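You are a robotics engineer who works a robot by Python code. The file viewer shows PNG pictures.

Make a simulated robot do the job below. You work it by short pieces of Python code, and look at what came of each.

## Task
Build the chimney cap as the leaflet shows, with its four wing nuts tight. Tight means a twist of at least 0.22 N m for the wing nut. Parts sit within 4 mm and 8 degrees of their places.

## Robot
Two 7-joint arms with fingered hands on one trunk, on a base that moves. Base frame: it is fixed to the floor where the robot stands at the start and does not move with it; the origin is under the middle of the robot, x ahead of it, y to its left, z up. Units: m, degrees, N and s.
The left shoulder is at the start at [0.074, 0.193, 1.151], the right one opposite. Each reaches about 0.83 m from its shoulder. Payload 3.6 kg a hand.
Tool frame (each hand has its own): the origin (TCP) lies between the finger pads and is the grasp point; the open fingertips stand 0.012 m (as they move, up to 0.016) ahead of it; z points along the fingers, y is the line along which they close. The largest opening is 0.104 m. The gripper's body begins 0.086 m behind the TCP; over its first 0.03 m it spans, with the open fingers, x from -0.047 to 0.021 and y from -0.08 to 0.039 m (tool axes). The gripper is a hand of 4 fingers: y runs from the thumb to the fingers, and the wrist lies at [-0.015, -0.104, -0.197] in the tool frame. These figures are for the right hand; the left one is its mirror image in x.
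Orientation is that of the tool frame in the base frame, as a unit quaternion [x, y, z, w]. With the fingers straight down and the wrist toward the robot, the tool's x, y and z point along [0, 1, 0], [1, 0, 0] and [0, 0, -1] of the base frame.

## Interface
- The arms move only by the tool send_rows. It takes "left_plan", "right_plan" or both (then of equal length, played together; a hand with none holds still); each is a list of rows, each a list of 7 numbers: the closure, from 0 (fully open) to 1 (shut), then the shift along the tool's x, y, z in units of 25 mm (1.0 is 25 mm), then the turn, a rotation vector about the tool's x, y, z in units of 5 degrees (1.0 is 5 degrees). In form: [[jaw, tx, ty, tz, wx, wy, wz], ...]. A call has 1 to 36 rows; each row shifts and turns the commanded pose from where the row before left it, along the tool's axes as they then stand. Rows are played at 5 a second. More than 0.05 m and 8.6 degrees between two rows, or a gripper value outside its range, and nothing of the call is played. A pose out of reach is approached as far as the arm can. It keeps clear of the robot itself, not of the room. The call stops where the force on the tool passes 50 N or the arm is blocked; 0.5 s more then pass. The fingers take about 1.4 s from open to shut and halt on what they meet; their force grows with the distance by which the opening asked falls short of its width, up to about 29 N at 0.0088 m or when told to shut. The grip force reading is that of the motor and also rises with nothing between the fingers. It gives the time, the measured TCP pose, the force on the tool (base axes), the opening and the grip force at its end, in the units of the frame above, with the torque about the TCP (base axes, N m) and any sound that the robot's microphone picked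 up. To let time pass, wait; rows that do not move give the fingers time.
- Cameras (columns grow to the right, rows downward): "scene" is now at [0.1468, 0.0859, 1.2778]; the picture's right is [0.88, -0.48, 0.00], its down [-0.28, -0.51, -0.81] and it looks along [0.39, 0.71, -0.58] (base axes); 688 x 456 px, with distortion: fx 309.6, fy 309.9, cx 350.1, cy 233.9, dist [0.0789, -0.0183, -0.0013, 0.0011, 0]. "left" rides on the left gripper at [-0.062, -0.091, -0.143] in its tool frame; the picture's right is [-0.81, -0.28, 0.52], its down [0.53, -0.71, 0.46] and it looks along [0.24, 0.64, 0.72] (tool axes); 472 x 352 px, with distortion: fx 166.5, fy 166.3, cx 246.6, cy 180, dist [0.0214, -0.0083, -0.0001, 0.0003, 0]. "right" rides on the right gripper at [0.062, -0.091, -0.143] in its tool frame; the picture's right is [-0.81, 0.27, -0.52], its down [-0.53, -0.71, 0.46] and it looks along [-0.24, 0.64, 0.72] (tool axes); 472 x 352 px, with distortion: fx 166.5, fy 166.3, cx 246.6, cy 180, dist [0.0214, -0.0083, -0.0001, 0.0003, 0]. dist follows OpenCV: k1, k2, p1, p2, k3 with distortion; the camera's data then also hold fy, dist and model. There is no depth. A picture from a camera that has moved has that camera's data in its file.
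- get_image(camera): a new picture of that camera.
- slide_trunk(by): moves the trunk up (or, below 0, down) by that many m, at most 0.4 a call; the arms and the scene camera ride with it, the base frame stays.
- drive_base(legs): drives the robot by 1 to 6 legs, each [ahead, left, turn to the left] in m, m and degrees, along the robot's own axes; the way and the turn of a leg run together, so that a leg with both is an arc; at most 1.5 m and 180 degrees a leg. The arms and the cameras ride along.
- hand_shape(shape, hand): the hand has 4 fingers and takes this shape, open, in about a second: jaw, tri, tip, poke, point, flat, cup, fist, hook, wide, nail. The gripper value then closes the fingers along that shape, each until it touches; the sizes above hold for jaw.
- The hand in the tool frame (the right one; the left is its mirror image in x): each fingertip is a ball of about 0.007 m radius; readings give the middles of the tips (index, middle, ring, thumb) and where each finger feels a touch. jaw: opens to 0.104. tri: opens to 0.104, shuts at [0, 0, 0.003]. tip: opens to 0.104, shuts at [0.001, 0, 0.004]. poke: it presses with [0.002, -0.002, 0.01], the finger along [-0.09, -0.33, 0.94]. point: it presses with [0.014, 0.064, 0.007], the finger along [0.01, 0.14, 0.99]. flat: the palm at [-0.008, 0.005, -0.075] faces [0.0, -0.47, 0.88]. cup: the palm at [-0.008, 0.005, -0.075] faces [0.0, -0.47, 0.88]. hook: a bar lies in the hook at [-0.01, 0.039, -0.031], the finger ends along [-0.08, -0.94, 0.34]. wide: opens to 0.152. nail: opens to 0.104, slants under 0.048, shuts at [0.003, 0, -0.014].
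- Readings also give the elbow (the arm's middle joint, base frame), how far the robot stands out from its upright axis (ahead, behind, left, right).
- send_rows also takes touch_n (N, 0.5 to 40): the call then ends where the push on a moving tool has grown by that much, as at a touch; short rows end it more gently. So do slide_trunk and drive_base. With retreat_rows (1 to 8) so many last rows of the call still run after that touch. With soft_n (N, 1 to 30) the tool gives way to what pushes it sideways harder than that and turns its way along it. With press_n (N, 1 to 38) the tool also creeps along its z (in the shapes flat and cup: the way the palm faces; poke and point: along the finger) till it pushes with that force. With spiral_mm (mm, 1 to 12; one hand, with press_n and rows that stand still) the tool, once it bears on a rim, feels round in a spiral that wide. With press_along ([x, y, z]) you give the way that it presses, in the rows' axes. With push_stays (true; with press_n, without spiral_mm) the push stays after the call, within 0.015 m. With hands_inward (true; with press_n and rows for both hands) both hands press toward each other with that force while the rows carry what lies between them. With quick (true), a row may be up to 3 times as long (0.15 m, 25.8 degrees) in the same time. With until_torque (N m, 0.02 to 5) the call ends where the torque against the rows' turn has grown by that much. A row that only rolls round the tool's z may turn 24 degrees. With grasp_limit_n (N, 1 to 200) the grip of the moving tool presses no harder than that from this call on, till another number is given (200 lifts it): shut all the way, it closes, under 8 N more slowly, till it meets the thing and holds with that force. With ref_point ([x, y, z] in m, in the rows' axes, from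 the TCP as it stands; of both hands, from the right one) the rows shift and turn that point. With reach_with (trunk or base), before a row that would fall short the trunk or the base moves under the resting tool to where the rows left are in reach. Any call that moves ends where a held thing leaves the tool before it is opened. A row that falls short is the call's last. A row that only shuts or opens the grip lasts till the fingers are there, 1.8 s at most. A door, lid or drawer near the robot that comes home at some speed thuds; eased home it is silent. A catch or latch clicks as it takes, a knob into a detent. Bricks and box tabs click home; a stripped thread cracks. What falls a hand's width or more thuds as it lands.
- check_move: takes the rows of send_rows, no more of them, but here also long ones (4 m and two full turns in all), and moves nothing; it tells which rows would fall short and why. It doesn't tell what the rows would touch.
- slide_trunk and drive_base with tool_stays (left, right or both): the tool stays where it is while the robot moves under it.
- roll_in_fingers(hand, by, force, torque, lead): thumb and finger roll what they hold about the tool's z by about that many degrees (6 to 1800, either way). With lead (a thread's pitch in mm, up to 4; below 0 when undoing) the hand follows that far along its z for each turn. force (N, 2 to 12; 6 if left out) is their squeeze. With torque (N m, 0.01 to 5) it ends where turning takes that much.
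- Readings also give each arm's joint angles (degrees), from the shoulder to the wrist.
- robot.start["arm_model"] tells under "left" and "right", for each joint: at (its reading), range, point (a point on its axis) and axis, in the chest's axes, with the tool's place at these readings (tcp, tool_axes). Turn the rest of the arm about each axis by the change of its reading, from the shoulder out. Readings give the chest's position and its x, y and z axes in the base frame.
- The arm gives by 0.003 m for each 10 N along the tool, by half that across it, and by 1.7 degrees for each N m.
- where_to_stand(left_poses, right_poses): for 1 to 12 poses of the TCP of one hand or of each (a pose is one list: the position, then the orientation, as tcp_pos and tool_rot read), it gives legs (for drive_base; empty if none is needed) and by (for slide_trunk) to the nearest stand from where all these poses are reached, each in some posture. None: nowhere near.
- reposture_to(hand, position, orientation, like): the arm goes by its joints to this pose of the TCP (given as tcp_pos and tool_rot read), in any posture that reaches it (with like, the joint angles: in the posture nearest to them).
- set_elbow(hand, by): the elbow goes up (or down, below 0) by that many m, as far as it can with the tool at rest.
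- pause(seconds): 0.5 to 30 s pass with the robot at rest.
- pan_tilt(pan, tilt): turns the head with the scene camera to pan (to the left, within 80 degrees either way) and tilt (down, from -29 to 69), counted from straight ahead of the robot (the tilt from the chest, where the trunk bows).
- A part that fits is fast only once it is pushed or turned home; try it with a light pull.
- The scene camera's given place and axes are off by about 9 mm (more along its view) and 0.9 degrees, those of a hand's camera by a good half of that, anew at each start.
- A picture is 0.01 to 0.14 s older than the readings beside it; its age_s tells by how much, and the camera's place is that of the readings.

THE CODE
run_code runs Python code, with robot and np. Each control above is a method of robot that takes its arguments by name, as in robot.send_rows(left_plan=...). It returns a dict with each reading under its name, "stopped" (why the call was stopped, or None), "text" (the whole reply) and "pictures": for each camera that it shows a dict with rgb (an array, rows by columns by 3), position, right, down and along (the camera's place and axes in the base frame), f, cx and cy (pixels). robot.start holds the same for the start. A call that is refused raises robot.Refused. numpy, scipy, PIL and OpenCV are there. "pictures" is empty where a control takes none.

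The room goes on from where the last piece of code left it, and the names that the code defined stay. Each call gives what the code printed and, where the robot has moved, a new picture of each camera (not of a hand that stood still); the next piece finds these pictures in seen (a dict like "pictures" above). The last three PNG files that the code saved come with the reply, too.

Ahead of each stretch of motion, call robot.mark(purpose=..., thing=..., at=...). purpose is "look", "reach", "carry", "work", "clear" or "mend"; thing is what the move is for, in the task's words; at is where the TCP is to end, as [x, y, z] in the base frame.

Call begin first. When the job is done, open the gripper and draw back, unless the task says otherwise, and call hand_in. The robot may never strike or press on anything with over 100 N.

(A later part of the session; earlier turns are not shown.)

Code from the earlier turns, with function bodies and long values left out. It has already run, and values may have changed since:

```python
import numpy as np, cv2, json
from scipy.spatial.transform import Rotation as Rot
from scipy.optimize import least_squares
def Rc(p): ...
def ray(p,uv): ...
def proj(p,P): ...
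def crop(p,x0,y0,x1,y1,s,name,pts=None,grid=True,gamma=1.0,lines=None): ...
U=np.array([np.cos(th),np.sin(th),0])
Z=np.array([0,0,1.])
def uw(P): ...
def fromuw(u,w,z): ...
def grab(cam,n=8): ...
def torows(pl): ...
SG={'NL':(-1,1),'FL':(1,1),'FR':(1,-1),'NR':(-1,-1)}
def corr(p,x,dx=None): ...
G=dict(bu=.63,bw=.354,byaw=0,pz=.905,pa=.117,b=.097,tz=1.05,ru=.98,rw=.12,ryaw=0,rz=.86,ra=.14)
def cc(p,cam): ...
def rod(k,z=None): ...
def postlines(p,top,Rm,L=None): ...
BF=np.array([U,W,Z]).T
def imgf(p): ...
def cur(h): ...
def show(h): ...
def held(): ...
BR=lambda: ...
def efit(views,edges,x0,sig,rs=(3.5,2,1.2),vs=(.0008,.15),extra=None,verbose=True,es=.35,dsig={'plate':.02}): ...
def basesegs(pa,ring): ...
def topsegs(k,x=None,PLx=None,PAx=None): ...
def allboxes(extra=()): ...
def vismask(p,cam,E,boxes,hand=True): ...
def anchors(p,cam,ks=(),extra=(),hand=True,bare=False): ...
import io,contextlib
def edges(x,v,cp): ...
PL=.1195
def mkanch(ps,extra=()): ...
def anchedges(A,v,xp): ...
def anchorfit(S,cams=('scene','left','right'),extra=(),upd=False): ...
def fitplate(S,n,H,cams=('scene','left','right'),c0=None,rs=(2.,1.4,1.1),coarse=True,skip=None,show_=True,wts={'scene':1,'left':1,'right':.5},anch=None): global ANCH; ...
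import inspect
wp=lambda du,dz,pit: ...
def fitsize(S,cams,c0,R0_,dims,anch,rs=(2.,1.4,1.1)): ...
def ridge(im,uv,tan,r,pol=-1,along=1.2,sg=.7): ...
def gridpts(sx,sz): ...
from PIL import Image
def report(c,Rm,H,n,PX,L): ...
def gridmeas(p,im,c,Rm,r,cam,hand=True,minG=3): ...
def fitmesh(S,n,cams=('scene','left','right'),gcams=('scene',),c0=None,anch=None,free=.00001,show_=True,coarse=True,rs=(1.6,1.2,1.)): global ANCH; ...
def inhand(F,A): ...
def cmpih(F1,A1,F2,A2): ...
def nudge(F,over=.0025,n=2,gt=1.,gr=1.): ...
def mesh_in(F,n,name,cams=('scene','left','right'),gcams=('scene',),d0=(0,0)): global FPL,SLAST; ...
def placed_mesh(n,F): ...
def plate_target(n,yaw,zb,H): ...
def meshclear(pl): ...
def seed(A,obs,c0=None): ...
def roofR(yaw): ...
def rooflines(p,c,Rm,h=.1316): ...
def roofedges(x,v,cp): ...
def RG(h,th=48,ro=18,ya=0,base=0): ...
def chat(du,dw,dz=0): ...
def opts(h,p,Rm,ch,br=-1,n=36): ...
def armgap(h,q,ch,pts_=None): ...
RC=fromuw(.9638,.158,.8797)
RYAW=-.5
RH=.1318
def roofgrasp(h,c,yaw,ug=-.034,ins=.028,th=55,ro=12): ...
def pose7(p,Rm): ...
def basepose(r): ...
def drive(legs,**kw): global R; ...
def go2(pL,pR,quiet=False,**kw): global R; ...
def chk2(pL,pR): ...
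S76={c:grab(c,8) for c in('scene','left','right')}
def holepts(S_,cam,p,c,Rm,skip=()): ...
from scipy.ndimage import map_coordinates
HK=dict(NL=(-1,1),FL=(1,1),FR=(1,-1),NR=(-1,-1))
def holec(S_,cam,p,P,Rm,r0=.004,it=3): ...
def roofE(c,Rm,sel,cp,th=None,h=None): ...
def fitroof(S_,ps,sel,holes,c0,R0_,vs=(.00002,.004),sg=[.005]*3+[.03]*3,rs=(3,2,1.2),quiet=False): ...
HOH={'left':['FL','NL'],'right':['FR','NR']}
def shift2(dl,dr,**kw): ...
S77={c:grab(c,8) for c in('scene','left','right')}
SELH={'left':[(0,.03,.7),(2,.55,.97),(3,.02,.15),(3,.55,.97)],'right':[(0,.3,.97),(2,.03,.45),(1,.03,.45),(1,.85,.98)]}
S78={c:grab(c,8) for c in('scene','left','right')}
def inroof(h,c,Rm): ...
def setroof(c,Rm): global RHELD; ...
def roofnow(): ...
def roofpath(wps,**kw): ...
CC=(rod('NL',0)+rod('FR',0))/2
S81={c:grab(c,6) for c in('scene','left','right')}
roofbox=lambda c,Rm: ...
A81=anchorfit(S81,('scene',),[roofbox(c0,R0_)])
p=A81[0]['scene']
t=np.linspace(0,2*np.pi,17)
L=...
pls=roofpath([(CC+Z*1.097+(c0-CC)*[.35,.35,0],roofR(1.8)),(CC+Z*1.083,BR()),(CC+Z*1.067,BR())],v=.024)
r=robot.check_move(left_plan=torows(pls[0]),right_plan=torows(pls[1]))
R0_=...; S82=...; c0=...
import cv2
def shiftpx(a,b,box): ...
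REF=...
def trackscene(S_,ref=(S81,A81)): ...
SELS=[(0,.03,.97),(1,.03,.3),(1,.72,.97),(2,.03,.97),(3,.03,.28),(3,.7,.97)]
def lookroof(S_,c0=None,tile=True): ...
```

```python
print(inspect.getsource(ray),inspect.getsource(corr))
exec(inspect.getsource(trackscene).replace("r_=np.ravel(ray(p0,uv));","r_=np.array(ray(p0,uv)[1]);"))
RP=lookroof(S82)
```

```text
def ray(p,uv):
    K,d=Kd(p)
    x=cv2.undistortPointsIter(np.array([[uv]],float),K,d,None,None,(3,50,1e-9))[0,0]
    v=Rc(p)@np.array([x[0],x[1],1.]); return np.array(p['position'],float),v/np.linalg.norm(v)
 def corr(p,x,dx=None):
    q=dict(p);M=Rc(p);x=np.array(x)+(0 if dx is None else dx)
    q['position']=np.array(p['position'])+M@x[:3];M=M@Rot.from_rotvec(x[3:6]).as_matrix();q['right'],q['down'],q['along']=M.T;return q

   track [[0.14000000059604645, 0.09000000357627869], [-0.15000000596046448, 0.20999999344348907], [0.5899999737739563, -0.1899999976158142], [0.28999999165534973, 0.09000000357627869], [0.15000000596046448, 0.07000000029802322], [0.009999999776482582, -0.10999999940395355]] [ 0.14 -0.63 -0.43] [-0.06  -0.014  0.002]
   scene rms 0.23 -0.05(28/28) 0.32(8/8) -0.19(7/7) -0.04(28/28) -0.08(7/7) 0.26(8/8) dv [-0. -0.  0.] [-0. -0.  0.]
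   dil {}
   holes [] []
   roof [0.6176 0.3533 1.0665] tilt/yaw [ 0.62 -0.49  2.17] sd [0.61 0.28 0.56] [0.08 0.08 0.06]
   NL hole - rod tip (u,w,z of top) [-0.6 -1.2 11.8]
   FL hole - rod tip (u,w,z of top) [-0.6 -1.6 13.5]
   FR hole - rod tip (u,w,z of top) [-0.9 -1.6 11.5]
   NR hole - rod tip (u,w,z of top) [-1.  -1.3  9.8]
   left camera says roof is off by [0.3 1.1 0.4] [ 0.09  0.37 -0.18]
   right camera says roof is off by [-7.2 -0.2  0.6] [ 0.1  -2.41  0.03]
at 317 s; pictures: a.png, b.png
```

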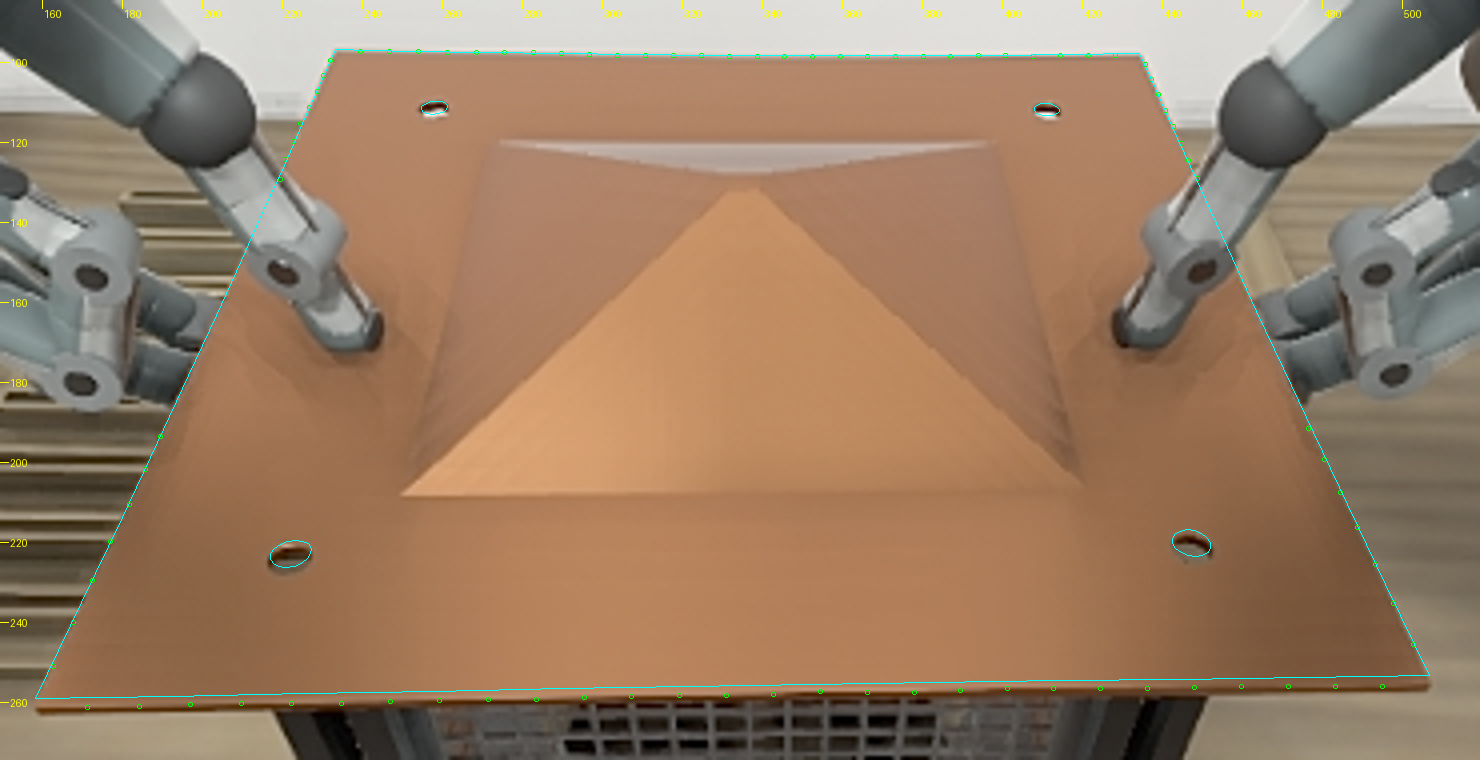

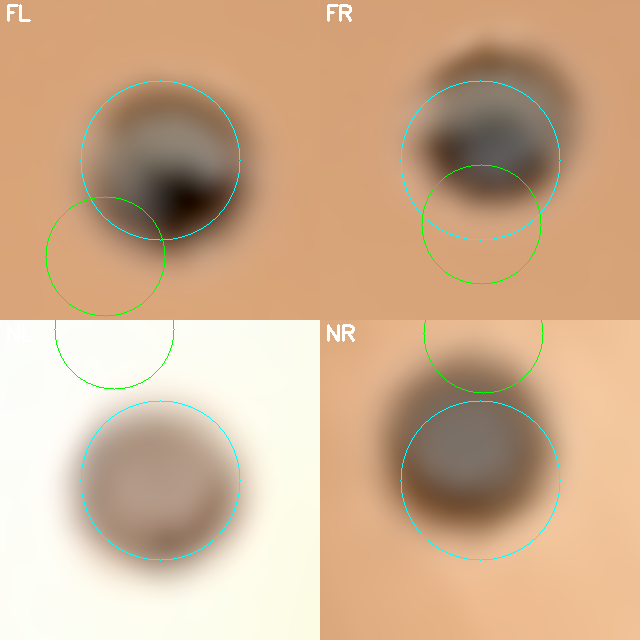

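```python
def rimE(c,Rm,ks,r=.0039,n=16):
    o=[]
    for k in ks:
        P=c+Rm@np.array([*HK[k],0])*.095
        for a in np.linspace(0,2*np.pi,n,endpoint=False):
            d=Rm@np.array([np.cos(a),np.sin(a),0]);t=Rm@np.array([-np.sin(a),np.cos(a),0])
            o.append((P+d*r-t*2e-4,P+d*r+t*2e-4,1,-d,0,'rim'))
    return o
def rimfit(S_,cam,p,P,Rm,r=.0039,it=3,n=24):
    im=imgf(S_[cam]);d=np.zeros(2);a=np.linspace(0,2*np.pi,n,endpoint=False);D=np.c_[np.cos(a),np.sin(a)];s=np.arange(.0015,.0075,.0001)
    for i in range(it):
        Q=P+(d+D[:,None]*s[None,:,None])@Rm[:,:2].T;uv=proj(p,Q.reshape(-1,3)).reshape(n,len(s),2)
        v=np.stack([map_coordinates(im[...,j],[uv[...,1],uv[...,0]],order=3) for j in range(3)],2)
        bg=v[:,s>.0065].mean(1,keepdims=True);df=np.linalg.norm(v-bg,axis=2);rr=[];w=[]
        for x in df:
            m=x[(s<r)&(s>r-.002)].max();j=np.where(x>m/2)[0].max();j=min(j,len(s)-2);rr.append(s[j]+.0001*np.clip((x[j]-m/2)/(x[j]-x[j+1]+1e-9),0,1));w.append(min(m/40,1))
        rr=np.array(rr);w=np.array(w);A=np.c_[D,np.ones(n)];x=least_squares(lambda y:(A@y-rr*1000)*w,[0,0,4.],loss='soft_l1',f_scale=.15);d=d+x.x[:2]/1000
    return d,x.x[2],x.fun.std()
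psc=trackscene(S82)
for k in HK:
    d,r_,e=rimfit(S82,'scene',psc,RP[0]+RP[1]@np.array([*HK[k],0])*.095,RP[1]);print(k,(d*1000).round(2),round(r_,2),round(e,2))
# roof size and thickness from the hand cameras, holes fixed at 95 mm
for S_,nm in((S76,76),(S77,77),(S78,78)):
  for h in('left','right'):
    p=dict(cc(S_[h],h),f32=S_[h]['f32']);c0,R0_=RC+Z*.001-U*.0012,roofR(-.62)
    with contextlib.redirect_stdout(io.StringIO()): c,Rm,_,_=fitroof(S_,{h:p},{h:SELH[h]},{h:HOH[h]},c0,R0_,quiet=True)
    HO=[(k,np.ravel(proj(p,holec(S_,h,p,c+Rm@np.array([*HK[k],0])*.095,Rm)[0]))) for k in HOH[h]]
    pm=lambda x:(c+x[:3],Rot.from_rotvec(x[3:6]).as_matrix()@Rm)
    x,sd,_,_=efit({h:p},lambda x,v,cp:[e[:5]+(None,) for e in roofE(*pm(x),SELH[h],cp,h=RH+x[6])],np.zeros(7),[.005]*3+[.005]*3+[.002],rs=(1.5,1.2),vs=(.00002,.004),verbose=False,extra=lambda x,pp:np.concatenate([(np.ravel(proj(pp[h],pm(x)[0]+pm(x)[1]@np.array([*HK[k],0])*.095))-q)/.1 for k,q in HO]))
    print(nm,h,'half size',round((RH+x[6])*1000,2),round(sd[6]*1000,2))
crop(S82['scene'],205,210,240,236,20,'a.png',gamma=.7,lines=rooflines(psc,*RP,RH))
crop(S82['scene'],430,208,465,234,20,'b.png',gamma=.7,lines=rooflines(psc,*RP,RH))
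crop(S82['scene'],470,240,515,266,20,'c.png',gamma=.7,lines=rooflines(psc,*RP,RH)+rooflines(psc,RP[0]-Z*.003,RP[1],RH))
```

```text
track [[0.14000000059604645, 0.09000000357627869], [-0.15000000596046448, 0.20999999344348907], [0.5899999737739563, -0.1899999976158142], [0.28999999165534973, 0.09000000357627869], [0.15000000596046448, 0.07000000029802322], [0.009999999776482582, -0.10999999940395355]] [ 0.14 -0.63 -0.43] [-0.06  -0.014  0.002]
NL [-1.87 -0.24] 4.22 0.34
FL [-1.31 -0.04] 4.43 0.39
FR [-1.35  0.  ] 4.08 0.39
NR [-2.05  0.35] 4.22 0.14
76 left half size 132.03 0.12
76 right half size 132.07 0.11
77 left half size 132.09 0.11
77 right half size 132.12 0.11
78 left half size 131.98 0.11
78 right half size 132.02 0.11
at 317 s; pictures: a.png, b.png, c.png
```

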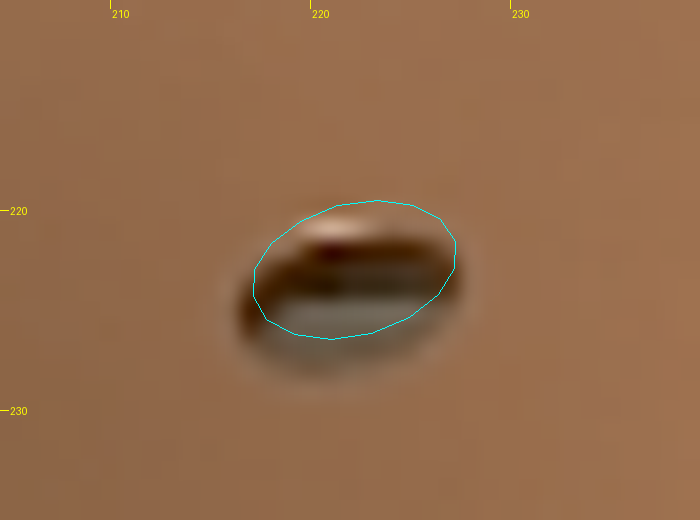

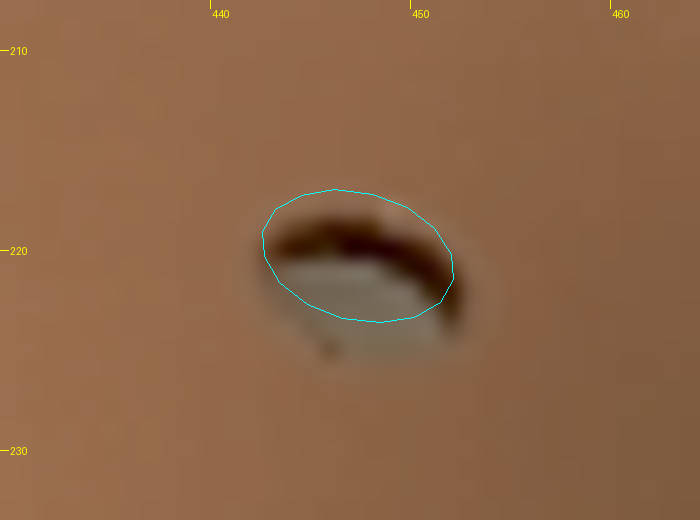

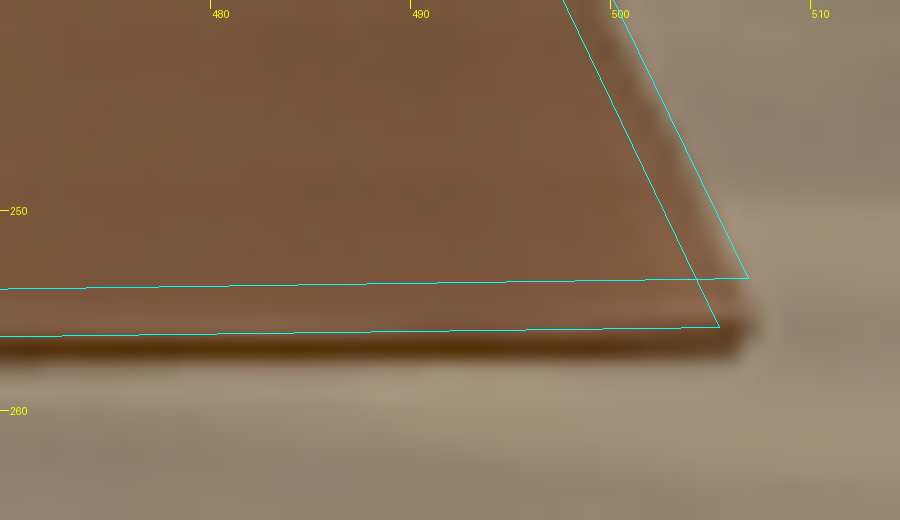

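```python
RTH=.0021;RH=.132
def fitroofS(S_,psc,c0,R0_,ks=HK):
    p=dict(psc,f32=S_['scene']['f32'],rgb=S_['scene']['rgb']);pm=lambda x:(c0+x[:3],Rot.from_rotvec(x[3:6]).as_matrix()@R0_)
    def ed(x,v,cp):
        c,Rm=pm(x);E=[e[:5]+(None,) for e in roofE(c,Rm,SELS,cp)]
        a,b,m,ins,_,_=roofE(c,Rm,[(2,.01,.13)],cp)[0];a2,b2,*_=roofE(c,Rm,[(2,.87,.99)],cp)[0]
        E=[e for e,s in zip(E,SELS) if s[0]!=2]+[(a,b,10,ins,-1,None),(a2,b2,10,ins,-1,None)]
        return E
    x=np.zeros(6);HO=[]
    for it,rs in enumerate(((7,4,2),(1.5,),(1.2,))):
        ex=lambda x,pp:np.concatenate([np.zeros(0)]+[(np.ravel(proj(p,pm(x)[0]+pm(x)[1]@np.array([*HK[k],0])*.095))-q)/.12 for k,q in HO])
        x,sd,VV,pts=efit({'scene':p},ed,x,[.01]*3+[.05]*3,rs=rs,vs=(.00001,.002),extra=ex,verbose=(it==2))
        c,Rm=pm(x)
        if it<2:
            HO=[]
            for k in ks:
                P=c+Rm@np.array([*HK[k],0])*.095;d,r_,e=rimfit(S_,'scene',p,P,Rm,r=.0041)
                if e<.5: HO.append((k,np.ravel(proj(p,P+Rm[:,:2]@d))))
    print('   holes',[k for k,_ in HO],(ex(x,None)*.12).round(2));print('   roof',uw(c).round(4),'tilt/yaw',Rot.from_matrix(BF.T@Rm).as_rotvec(degrees=True).round(2),'sd',(sd[:3]*1000).round(2),np.degrees(sd[3:6]).round(2))
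    return c,Rm,VV,pts
src=inspect.getsource(lookroof).replace("fitroof(S_,{'scene':psc},{'scene':SELS},{},c0,R0_,rs=(7,4,2,1.2),sg=[.01]*3+[.05]*3)","fitroofS(S_,psc,c0,R0_)").replace("fitroof(S_,{h:p},{h:SELH[h]},{},c,Rm,quiet=True,rs=(4,2,1.2))","fitroof(S_,{h:p},{h:SELH[h]},{},*inh(h,p),quiet=True,rs=(3,2,1.2))");LRSRC=src;exec(src)
IH={}
for h in('left','right'):
    p=cc(S78[h],h)
    with contextlib.redirect_stdout(io.StringIO()): c,Rm,_,_=fitroof(S78,{h:p},{h:SELH[h]},{h:HOH[h]},RC+Z*.002,roofR(RYAW),quiet=True,rs=(5,3,2,1.2))
    IH[h]=(Rc(p).T@(c-p['position']),Rc(p).T@Rm)
def inh(h,p): return p['position']+Rc(p)@IH[h][0],Rc(p)@IH[h][1]
RP=lookroof(S82,c0=(RP[0]-Z*.001-U*.001,RP[1]))
```

```text
track [[0.14000000059604645, 0.09000000357627869], [-0.15000000596046448, 0.20999999344348907], [0.5899999737739563, -0.1899999976158142], [0.28999999165534973, 0.09000000357627869], [0.15000000596046448, 0.07000000029802322], [0.009999999776482582, -0.10999999940395355]] [ 0.14 -0.63 -0.43] [-0.06  -0.014  0.002]
   scene rms 0.22 0.07(28/28) 0.12(8/8) -0.18(7/7) -0.30(7/7) 0.09(8/8) -0.18(10/10) -0.11(10/10) dv [ 0.  0. -0.] [-0. -0. -0.]
   dil {}
   holes ['NL', 'FL', 'FR', 'NR'] [ 0.12 -1.15  0.17 -0.22 -0.11 -0.17 -0.22 -1.16]
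   roof [0.6173 0.3534 1.0662] tilt/yaw [ 0.62 -0.49  2.13] sd [0.15 0.11 0.12] [0.05 0.04 0.04]
   NL hole - rod tip (u,w,z of top) [-1.  -1.2 11.6]
   FL hole - rod tip (u,w,z of top) [-0.9 -1.6 13.3]
   FR hole - rod tip (u,w,z of top) [-1.3 -1.7 11.2]
   NR hole - rod tip (u,w,z of top) [-1.4 -1.2  9.6]
   left camera says roof is off by [0.5 0.9 0.4] [ 0.11  0.3  -0.14]
   right camera says roof is off by [-6.8 -0.   0.5] [ 0.09 -2.4   0.07]
at 317 s; pictures: a.png, b.png
```

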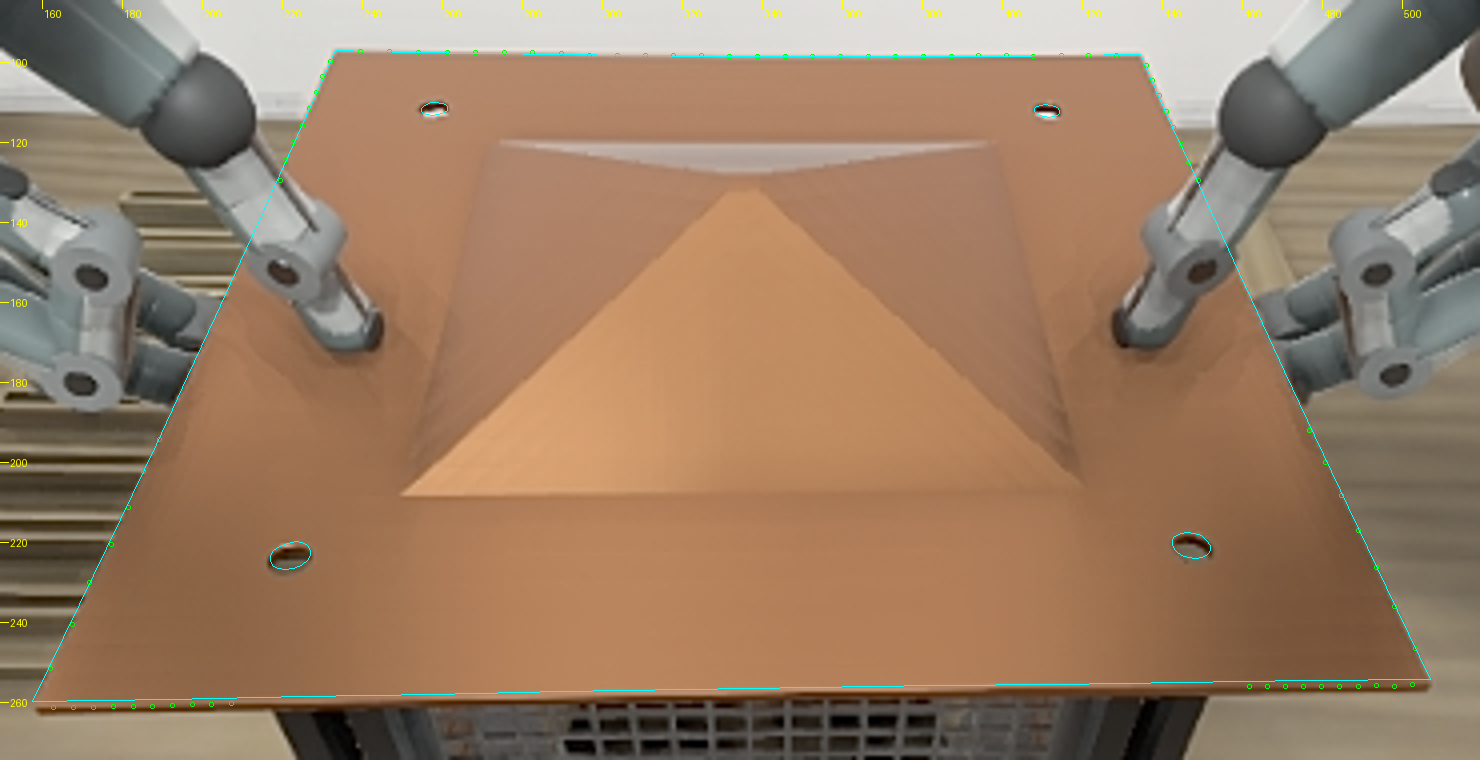

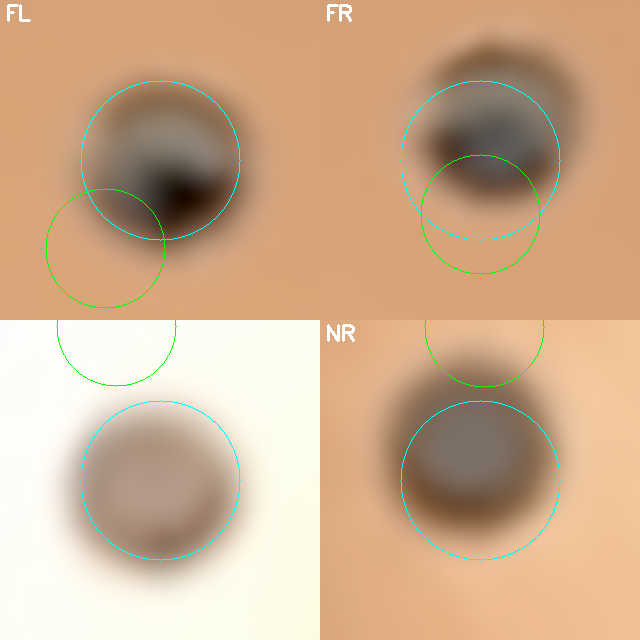

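```python
exec(inspect.getsource(fitroofS).replace("ins,-1,None","ins,1,None"))
SELH2={'left':SELH['left'],'right':[(0,.3,.97),(1,.03,.45),(1,.85,.98)]}
def handroof(S_,h):
    p=dict(cc(S_[h],h),f32=S_[h]['f32']);c0,R0_=inh(h,p);pm=lambda x:(c0+x[:3],Rot.from_rotvec(x[3:6]).as_matrix()@R0_);x=np.zeros(6);HO=[]
    for it in range(3):
        ex=lambda x,pp:np.concatenate([np.zeros(0)]+[(np.ravel(proj(p,pm(x)[0]+pm(x)[1]@np.array([*HK[k],0])*.095))-q)/.15 for k,q in HO])
        x,sd,VV,pts=efit({h:p},lambda x,v,cp:[e[:5]+(None,) for e in roofE(*pm(x),SELH2[h],cp)],x,[.002]*3+[.01]*3,rs=(2.5,) if it==0 else (1.2,),vs=(.00001,.002),extra=ex,verbose=False)
        c,Rm=pm(x);HO=[]
        for k in HOH[h]:
            P=c+Rm@np.array([*HK[k],0])*.095;d,r_,e=rimfit(S_,h,p,P,Rm,r=.0041);HO.append((k,np.ravel(proj(p,P+Rm[:,:2]@d))))
    return c,Rm,None,None
LRSRC=LRSRC.replace("fitroof(S_,{h:p},{h:SELH[h]},{},*inh(h,p),quiet=True,rs=(3,2,1.2))","handroof(S_,h)");exec(LRSRC)
RP=lookroof(S82,c0=(RP[0]-Z*.001-U*.001,RP[1]))
```

```text
track [[0.14000000059604645, 0.09000000357627869], [-0.15000000596046448, 0.20999999344348907], [0.5899999737739563, -0.1899999976158142], [0.28999999165534973, 0.09000000357627869], [0.15000000596046448, 0.07000000029802322], [0.009999999776482582, -0.10999999940395355]] [ 0.14 -0.63 -0.43] [-0.06  -0.014  0.002]
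   scene rms 0.17 0.07(28/28) -0.05(7/8) 0.09(7/7) 0.06(7/7) -0.12(8/8) 0.07(10/10) 0.10(10/10) dv [-0. -0.  0.] [ 0. -0. -0.]
   dil {}
   holes ['NL', 'FL', 'FR', 'NR'] [-0.01  0.11 -0.02 -0.08  0.07 -0.02  0.01  0.04]
   roof [0.6162 0.3533 1.0662] tilt/yaw [ 0.64 -0.72  2.14] sd [0.1  0.07 0.08] [0.04 0.03 0.03]
   NL hole - rod tip (u,w,z of top) [-2.  -1.2 11.2]
   FL hole - rod tip (u,w,z of top) [-2.  -1.7 13.6]
   FR hole - rod tip (u,w,z of top) [-2.4 -1.7 11.6]
   NR hole - rod tip (u,w,z of top) [-2.4 -1.3  9.1]
   left camera says roof is off by [0.7 0.9 0.7] [ 0.07  0.08 -0.23]
   right camera says roof is off by [-1.7  0.1 -0.5] [-0.29  0.22 -0.07]
at 317 s; pictures: a.png, b.png
```

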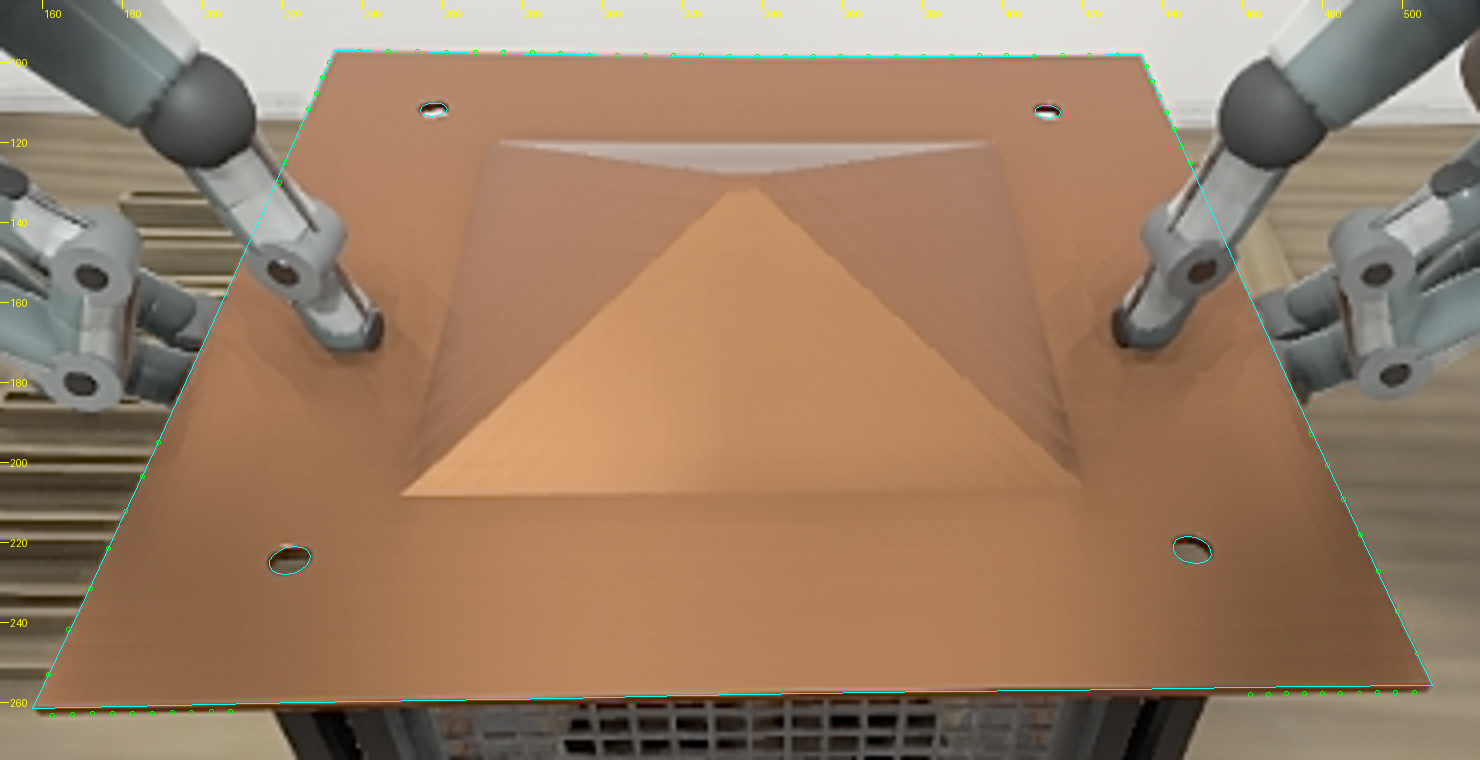

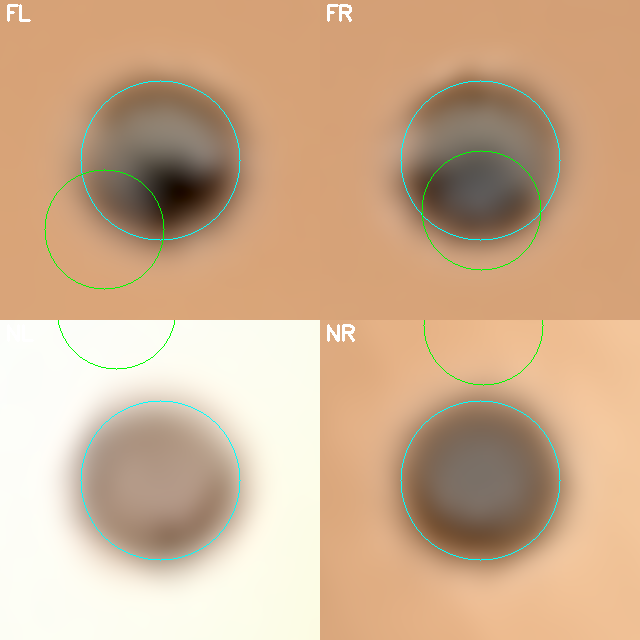

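```python
setroof(*RP)
go2(*roofpath([(CC+Z*1.0592,BR())],n=3))
S83={c:grab(c,8) for c in('scene','left','right')}
RP=lookroof(S83)
```

```text
t=317.8 stop=None left uw=[0.5925 0.4609 1.0618] F(uwz)=[-1.3  4.6 -3.2] T=[-0.48  0.03  0.08] w=0.0146 ff=11.9 q=[151.2, 51.4, -102.9, 120.8, 106.0, -89.0, 160.8]
    left_touch: [[-0.0109, 0.0246, -0.0086], [0.0082, 0.0245, -0.011], -, [0.0053, -0.0098, 0.0104]]
t=317.8 stop=None right uw=[0.6015 0.2469 1.0616] F(uwz)=[ 0.4 -2.8 -1.6] T=[ 0.49  0.11 -0.06] w=0.0142 ff=12.2 q=[137.6, 42.0, -87.5, 115.7, 101.2, -96.6, 161.5]
    right_touch: [[0.0095, 0.0229, -0.0071], [-0.0071, 0.0223, -0.0094], -, [-0.0053, -0.0087, 0.01]]
   left arm gap 178 elbows [0.41 0.75 1.26] [ 0.45 -0.05  1.23]
   track [[0.18000000715255737, 0.11999999731779099], [-0.12999999523162842, 0.23000000417232513], [0.6100000143051147, -0.2199999988079071], [0.28999999165534973, 0.10999999940395355], [0.17000000178813934, 0.07000000029802322], [0.019999999552965164, -0.09000000357627869]] [ 0.11 -0.66 -0.44] [-0.062 -0.013 -0.   ]
   scene rms 0.15 0.07(28/28) -0.15(7/8) 0.09(7/7) -0.03(7/7) -0.12(8/8) 0.21(10/10) -0.06(10/10) dv [-0. -0.  0.] [ 0. -0. -0.]
   dil {}
   holes ['NL', 'FL', 'FR', 'NR'] [-0.01  0.07  0.01 -0.12  0.04  0.04 -0.02  0.14]
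   roof [0.6185 0.3551 1.059 ] tilt/yaw [ 0.03 -0.12  2.81] sd [0.11 0.07 0.09] [0.04 0.03 0.03]
   NL hole - rod tip (u,w,z of top) [-0.8 -0.6  4.1]
   FL hole - rod tip (u,w,z of top) [-0.8  1.2  4.4]
   FR hole - rod tip (u,w,z of top) [1.  1.2 4.4]
   NR hole - rod tip (u,w,z of top) [ 1.  -0.6  4. ]
   left camera says roof is off by [0.  1.7 0.7] [ 0.03  0.05 -0.36]
   right camera says roof is off by [-1.9  0.5  0.3] [ 0.24  0.13 -0.26]
at 318 s; pictures: scene, right, left, a.png, b.png
```

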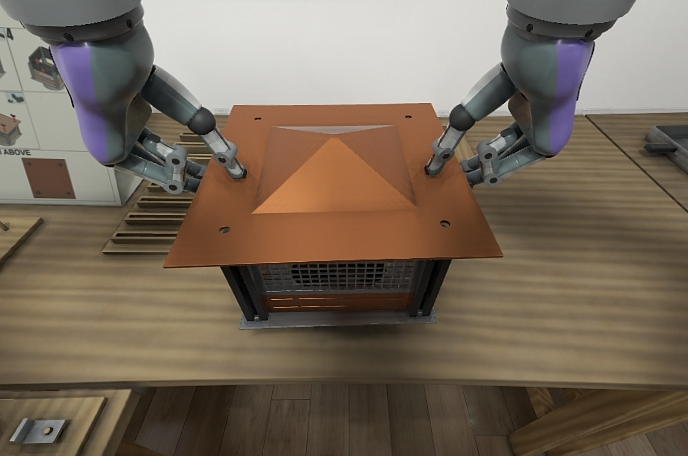

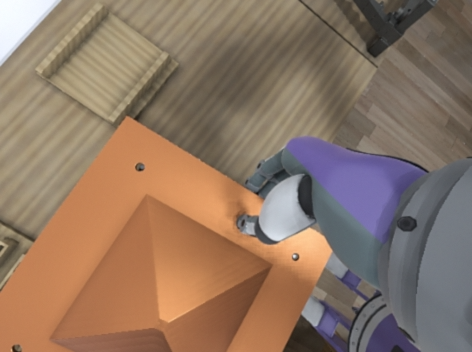

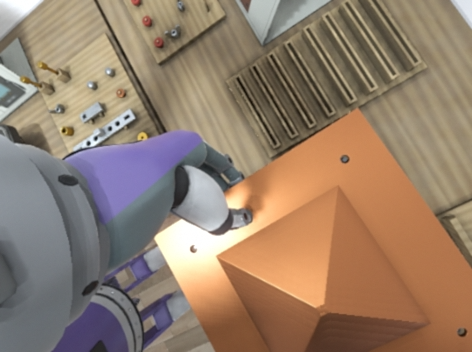

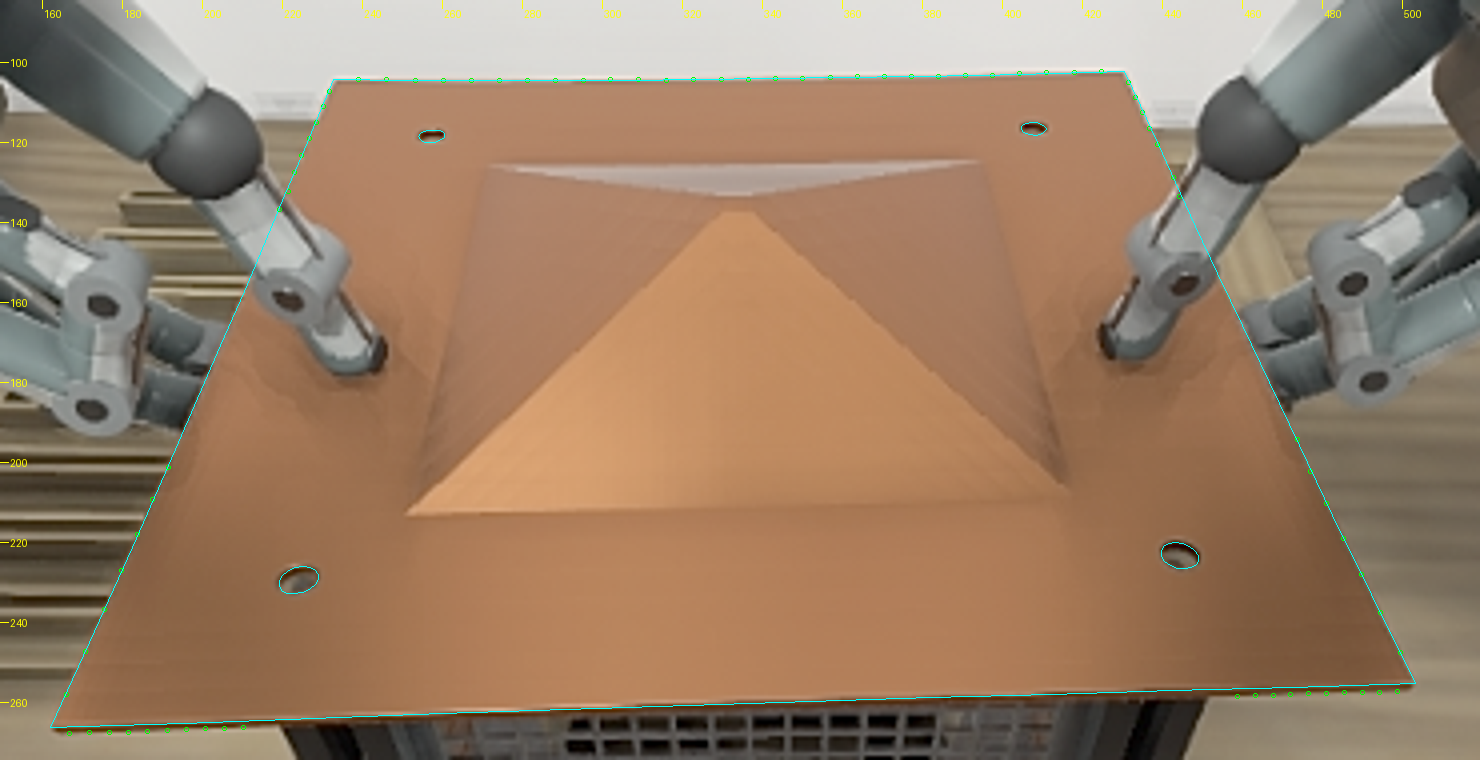

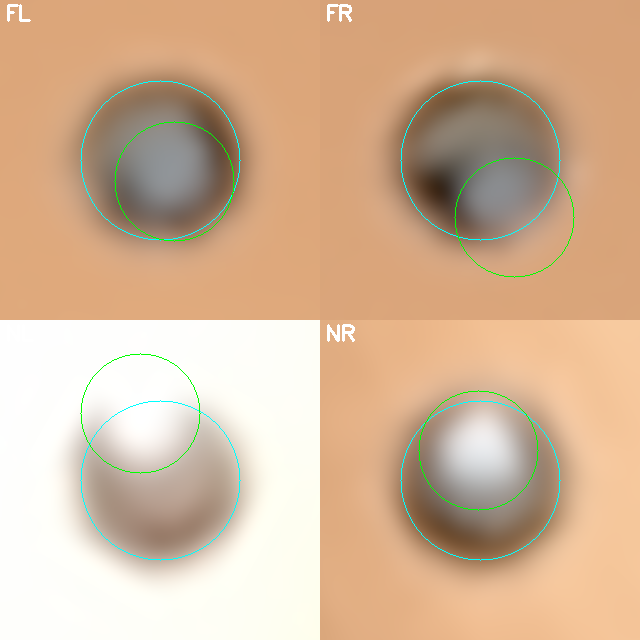

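```python
import inspect
print(uw(RP[0]),uw(CC))
robot.mark(purpose='carry',thing='roof',at=[float(x) for x in cur('right')[0]])
setroof(*RP); go2(*roofpath([(CC+Z*(1.0588-CC[2]),BR())],n=2))
S84={c:grab(c) for c in('scene','left','right')}
RP=lookroof(S84)
```

```text
[0.6185 0.3551 1.059 ] [0.6184 0.3548 0.    ]
t=318.6 stop=None left uw=[0.5932 0.4608 1.061 ] F(uwz)=[-0.9  3.9 -3.3] T=[-0.4   0.06  0.04] w=0.0146 ff=12.0 q=[151.0, 51.6, -102.9, 120.6, 106.0, -88.9, 160.0]
    left_touch: [[-0.0091, 0.0256, -0.0095], [0.0078, 0.0246, -0.0112], -, [0.0046, -0.0099, 0.0098]]
t=318.6 stop=None right uw=[0.5988 0.2471 1.0614] F(uwz)=[ 0.3 -2.8 -2.9] T=[ 0.49  0.12 -0.07] w=0.0142 ff=11.7 q=[137.6, 41.8, -87.5, 115.7, 101.4, -96.8, 161.9]
    right_touch: [[0.0096, 0.0234, -0.0066], [-0.0066, 0.022, -0.0092], -, [-0.005, -0.009, 0.0105]]
   left arm gap 178 elbows [0.41 0.75 1.26] [ 0.46 -0.05  1.23]
   track [[0.1599999964237213, 0.10000000149011612], [-0.23999999463558197, 0.25], [0.6000000238418579, -0.20000000298023224], [0.3199999928474426, 0.10000000149011612], [0.1899999976158142, 0.07999999821186066], [0.029999999329447746, -0.10999999940395355]] [ 0.25 -0.71 -0.48] [-0.065 -0.021  0.001]
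   scene rms 0.24 -0.05(28/28) -0.11(8/8) -0.05(7/7) 0.09(6/7) -0.17(8/8) 0.13(10/10) 0.05(10/10) dv [ 0. -0.  0.] [ 0.  0. -0.]
   dil {}
   holes ['NL', 'FR', 'NR'] [-0.09  0.06  0.07  0.17  0.02  0.2 ]
   roof [0.6182 0.3554 1.0586] tilt/yaw [-0.17  0.25  2.21] sd [0.13 0.07 0.11] [0.05 0.03 0.04]
   NL hole - rod tip (u,w,z of top) [-0.2  0.8  4. ]
   FL hole - rod tip (u,w,z of top) [-0.1  0.6  3.1]
   FR hole - rod tip (u,w,z of top) [-0.3  0.5  3.7]
   NR hole - rod tip (u,w,z of top) [-0.4  0.7  4.5]
   left camera says roof is off by [-1.   0.5  0.8] [ 0.12  0.07 -0.34]
   right camera says roof is off by [-0.5  0.4 -0.4] [-0.23 -0.01 -0.22]
at 319 s; pictures: scene, a.png, b.png
```

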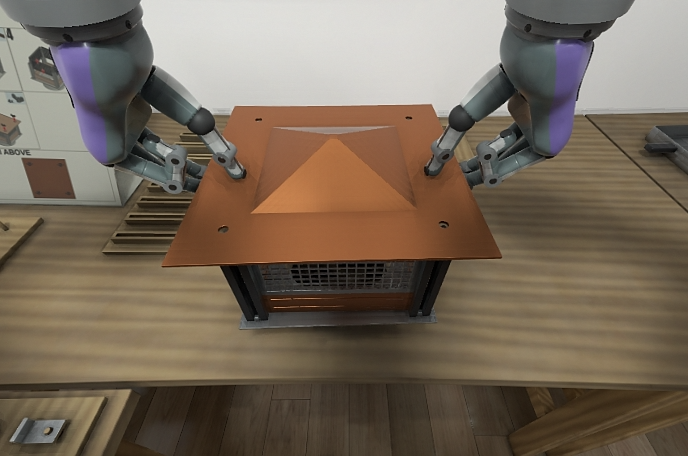

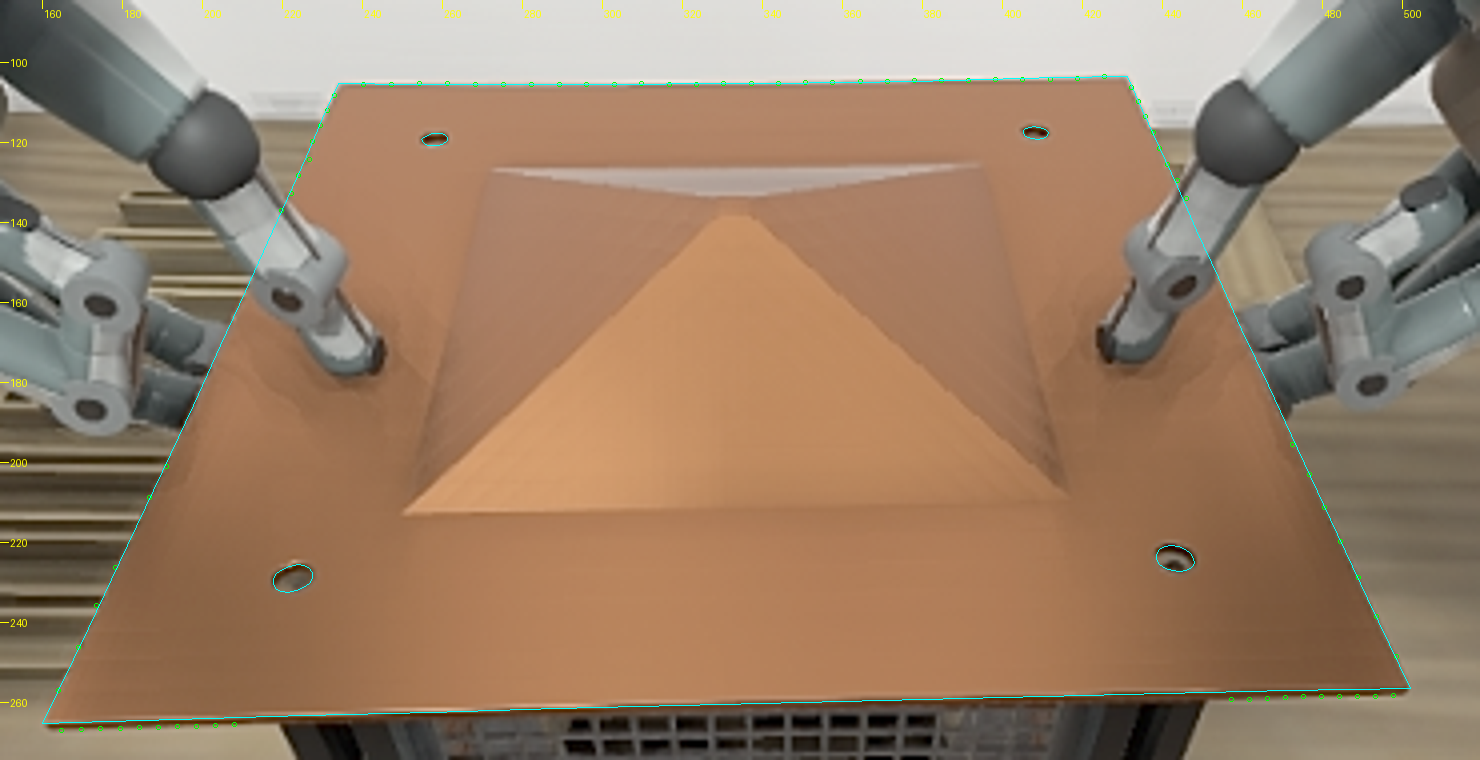

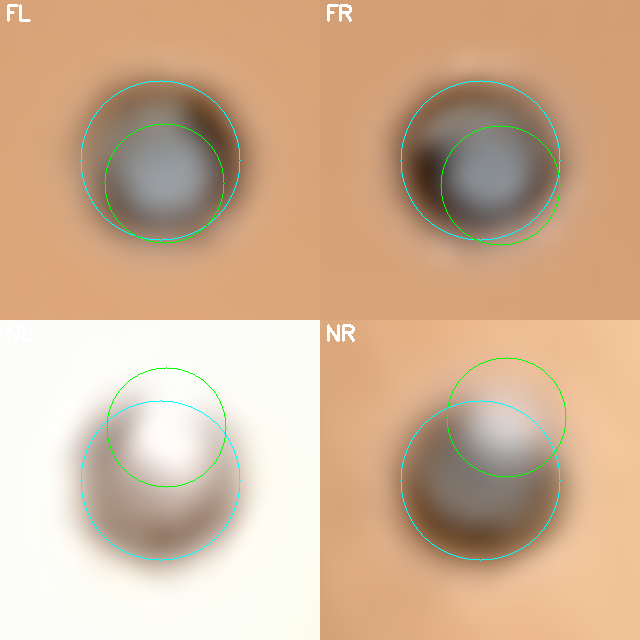

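```python
robot.mark(purpose='carry',thing='roof',at=[float(x) for x in cur('right')[0]-Z*0.022])
d=[(0.0002,-0.0005,-0.001),(0,0,-0.002),(0,0,-0.003),(0,0,-0.004),(0,0,-0.004),(0,0,-0.004),(0,0,-0.003),(0,0,-0.002),(0,0,-0.002)]
shift2(d,d,touch_n=3.5)
S85={c:grab(c) for c in('scene','left','right')}
RP=lookroof(S85)
```

```text
t=321.0 stop=stopped in row 9 (left hand): the force on the tool changed by as much as was asked; the commanded pose now lies on the row's line, as far along as the tool got left uw=[0.5945 0.4617 1.0398] F(uwz)=[-0.4  4.5 -3.2] T=[-0.46  0.04  0.06] w=0.014 ff=12.0 q=[148.6, 52.1, -103.8, 122.0, 103.2, -86.9, 161.2]
    left_touch: [[-0.0106, 0.0246, -0.0093], [0.0073, 0.0229, -0.0114], -, [0.0051, -0.0102, 0.01]]
t=321.0 stop=stopped in row 9 (left hand): the force on the tool changed by as much as was asked; the commanded pose now lies on the row's line, as far along as the tool got right uw=[0.6003 0.246  1.0409] F(uwz)=[ 0.5 -3.7 -3.2] T=[ 0.52  0.12 -0.05] w=0.0148 ff=12.1 q=[136.3, 42.7, -89.7, 117.4, 99.5, -94.0, 162.4]
    right_touch: [[0.0106, 0.0231, -0.0081], [-0.0083, 0.0104, -0.0004], -, [-0.0054, -0.0103, 0.0098]]
   left arm gap 158 elbows [0.42 0.75 1.25] [ 0.46 -0.05  1.23]
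   track [[-0.14000000059604645, 0.03999999910593033], [-0.20000000298023224, 0.30000001192092896], [-0.05999999865889549, -0.05999999865889549], [-0.15000000596046448, -0.15000000596046448], [-0.1599999964237213, -0.10999999940395355], [0.2800000011920929, -0.3799999952316284]] [ 0.35 -0.59  0.2 ] [-0.085 -0.02   0.001]
   scene rms 0.30 -0.06(28/28) 0.17(8/8) 0.08(7/7) -0.31(7/7) -0.16(2/8) 0.05(10/10) 0.06(10/10) dv [-0. -0.  0.] [ 0. -0. -0.]
   dil {}
   holes ['NR'] [0.63 0.48]
   roof [0.6188 0.3542 1.0394] tilt/yaw [ 1.1  -1.08  2.77] sd [0.2  0.14 0.18] [0.11 0.06 0.08]
   NL hole - rod tip (u,w,z of top) [ -0.4  -1.4 -15.4]
   FL hole - rod tip (u,w,z of top) [ -0.4   0.2 -11.7]
   FR hole - rod tip (u,w,z of top) [  1.3   0.3 -15.3]
   NR hole - rod tip (u,w,z of top) [  1.3  -1.3 -19. ]
   left camera says roof is off by [-0.1  0.5 -1.7] [-0.97  1.23 -0.9 ]
   right camera says roof is off by [-1.8  0.3 -3.2] [-1.37  0.8  -0.93]
at 321 s; pictures: scene, right, left, a.png, b.png
```

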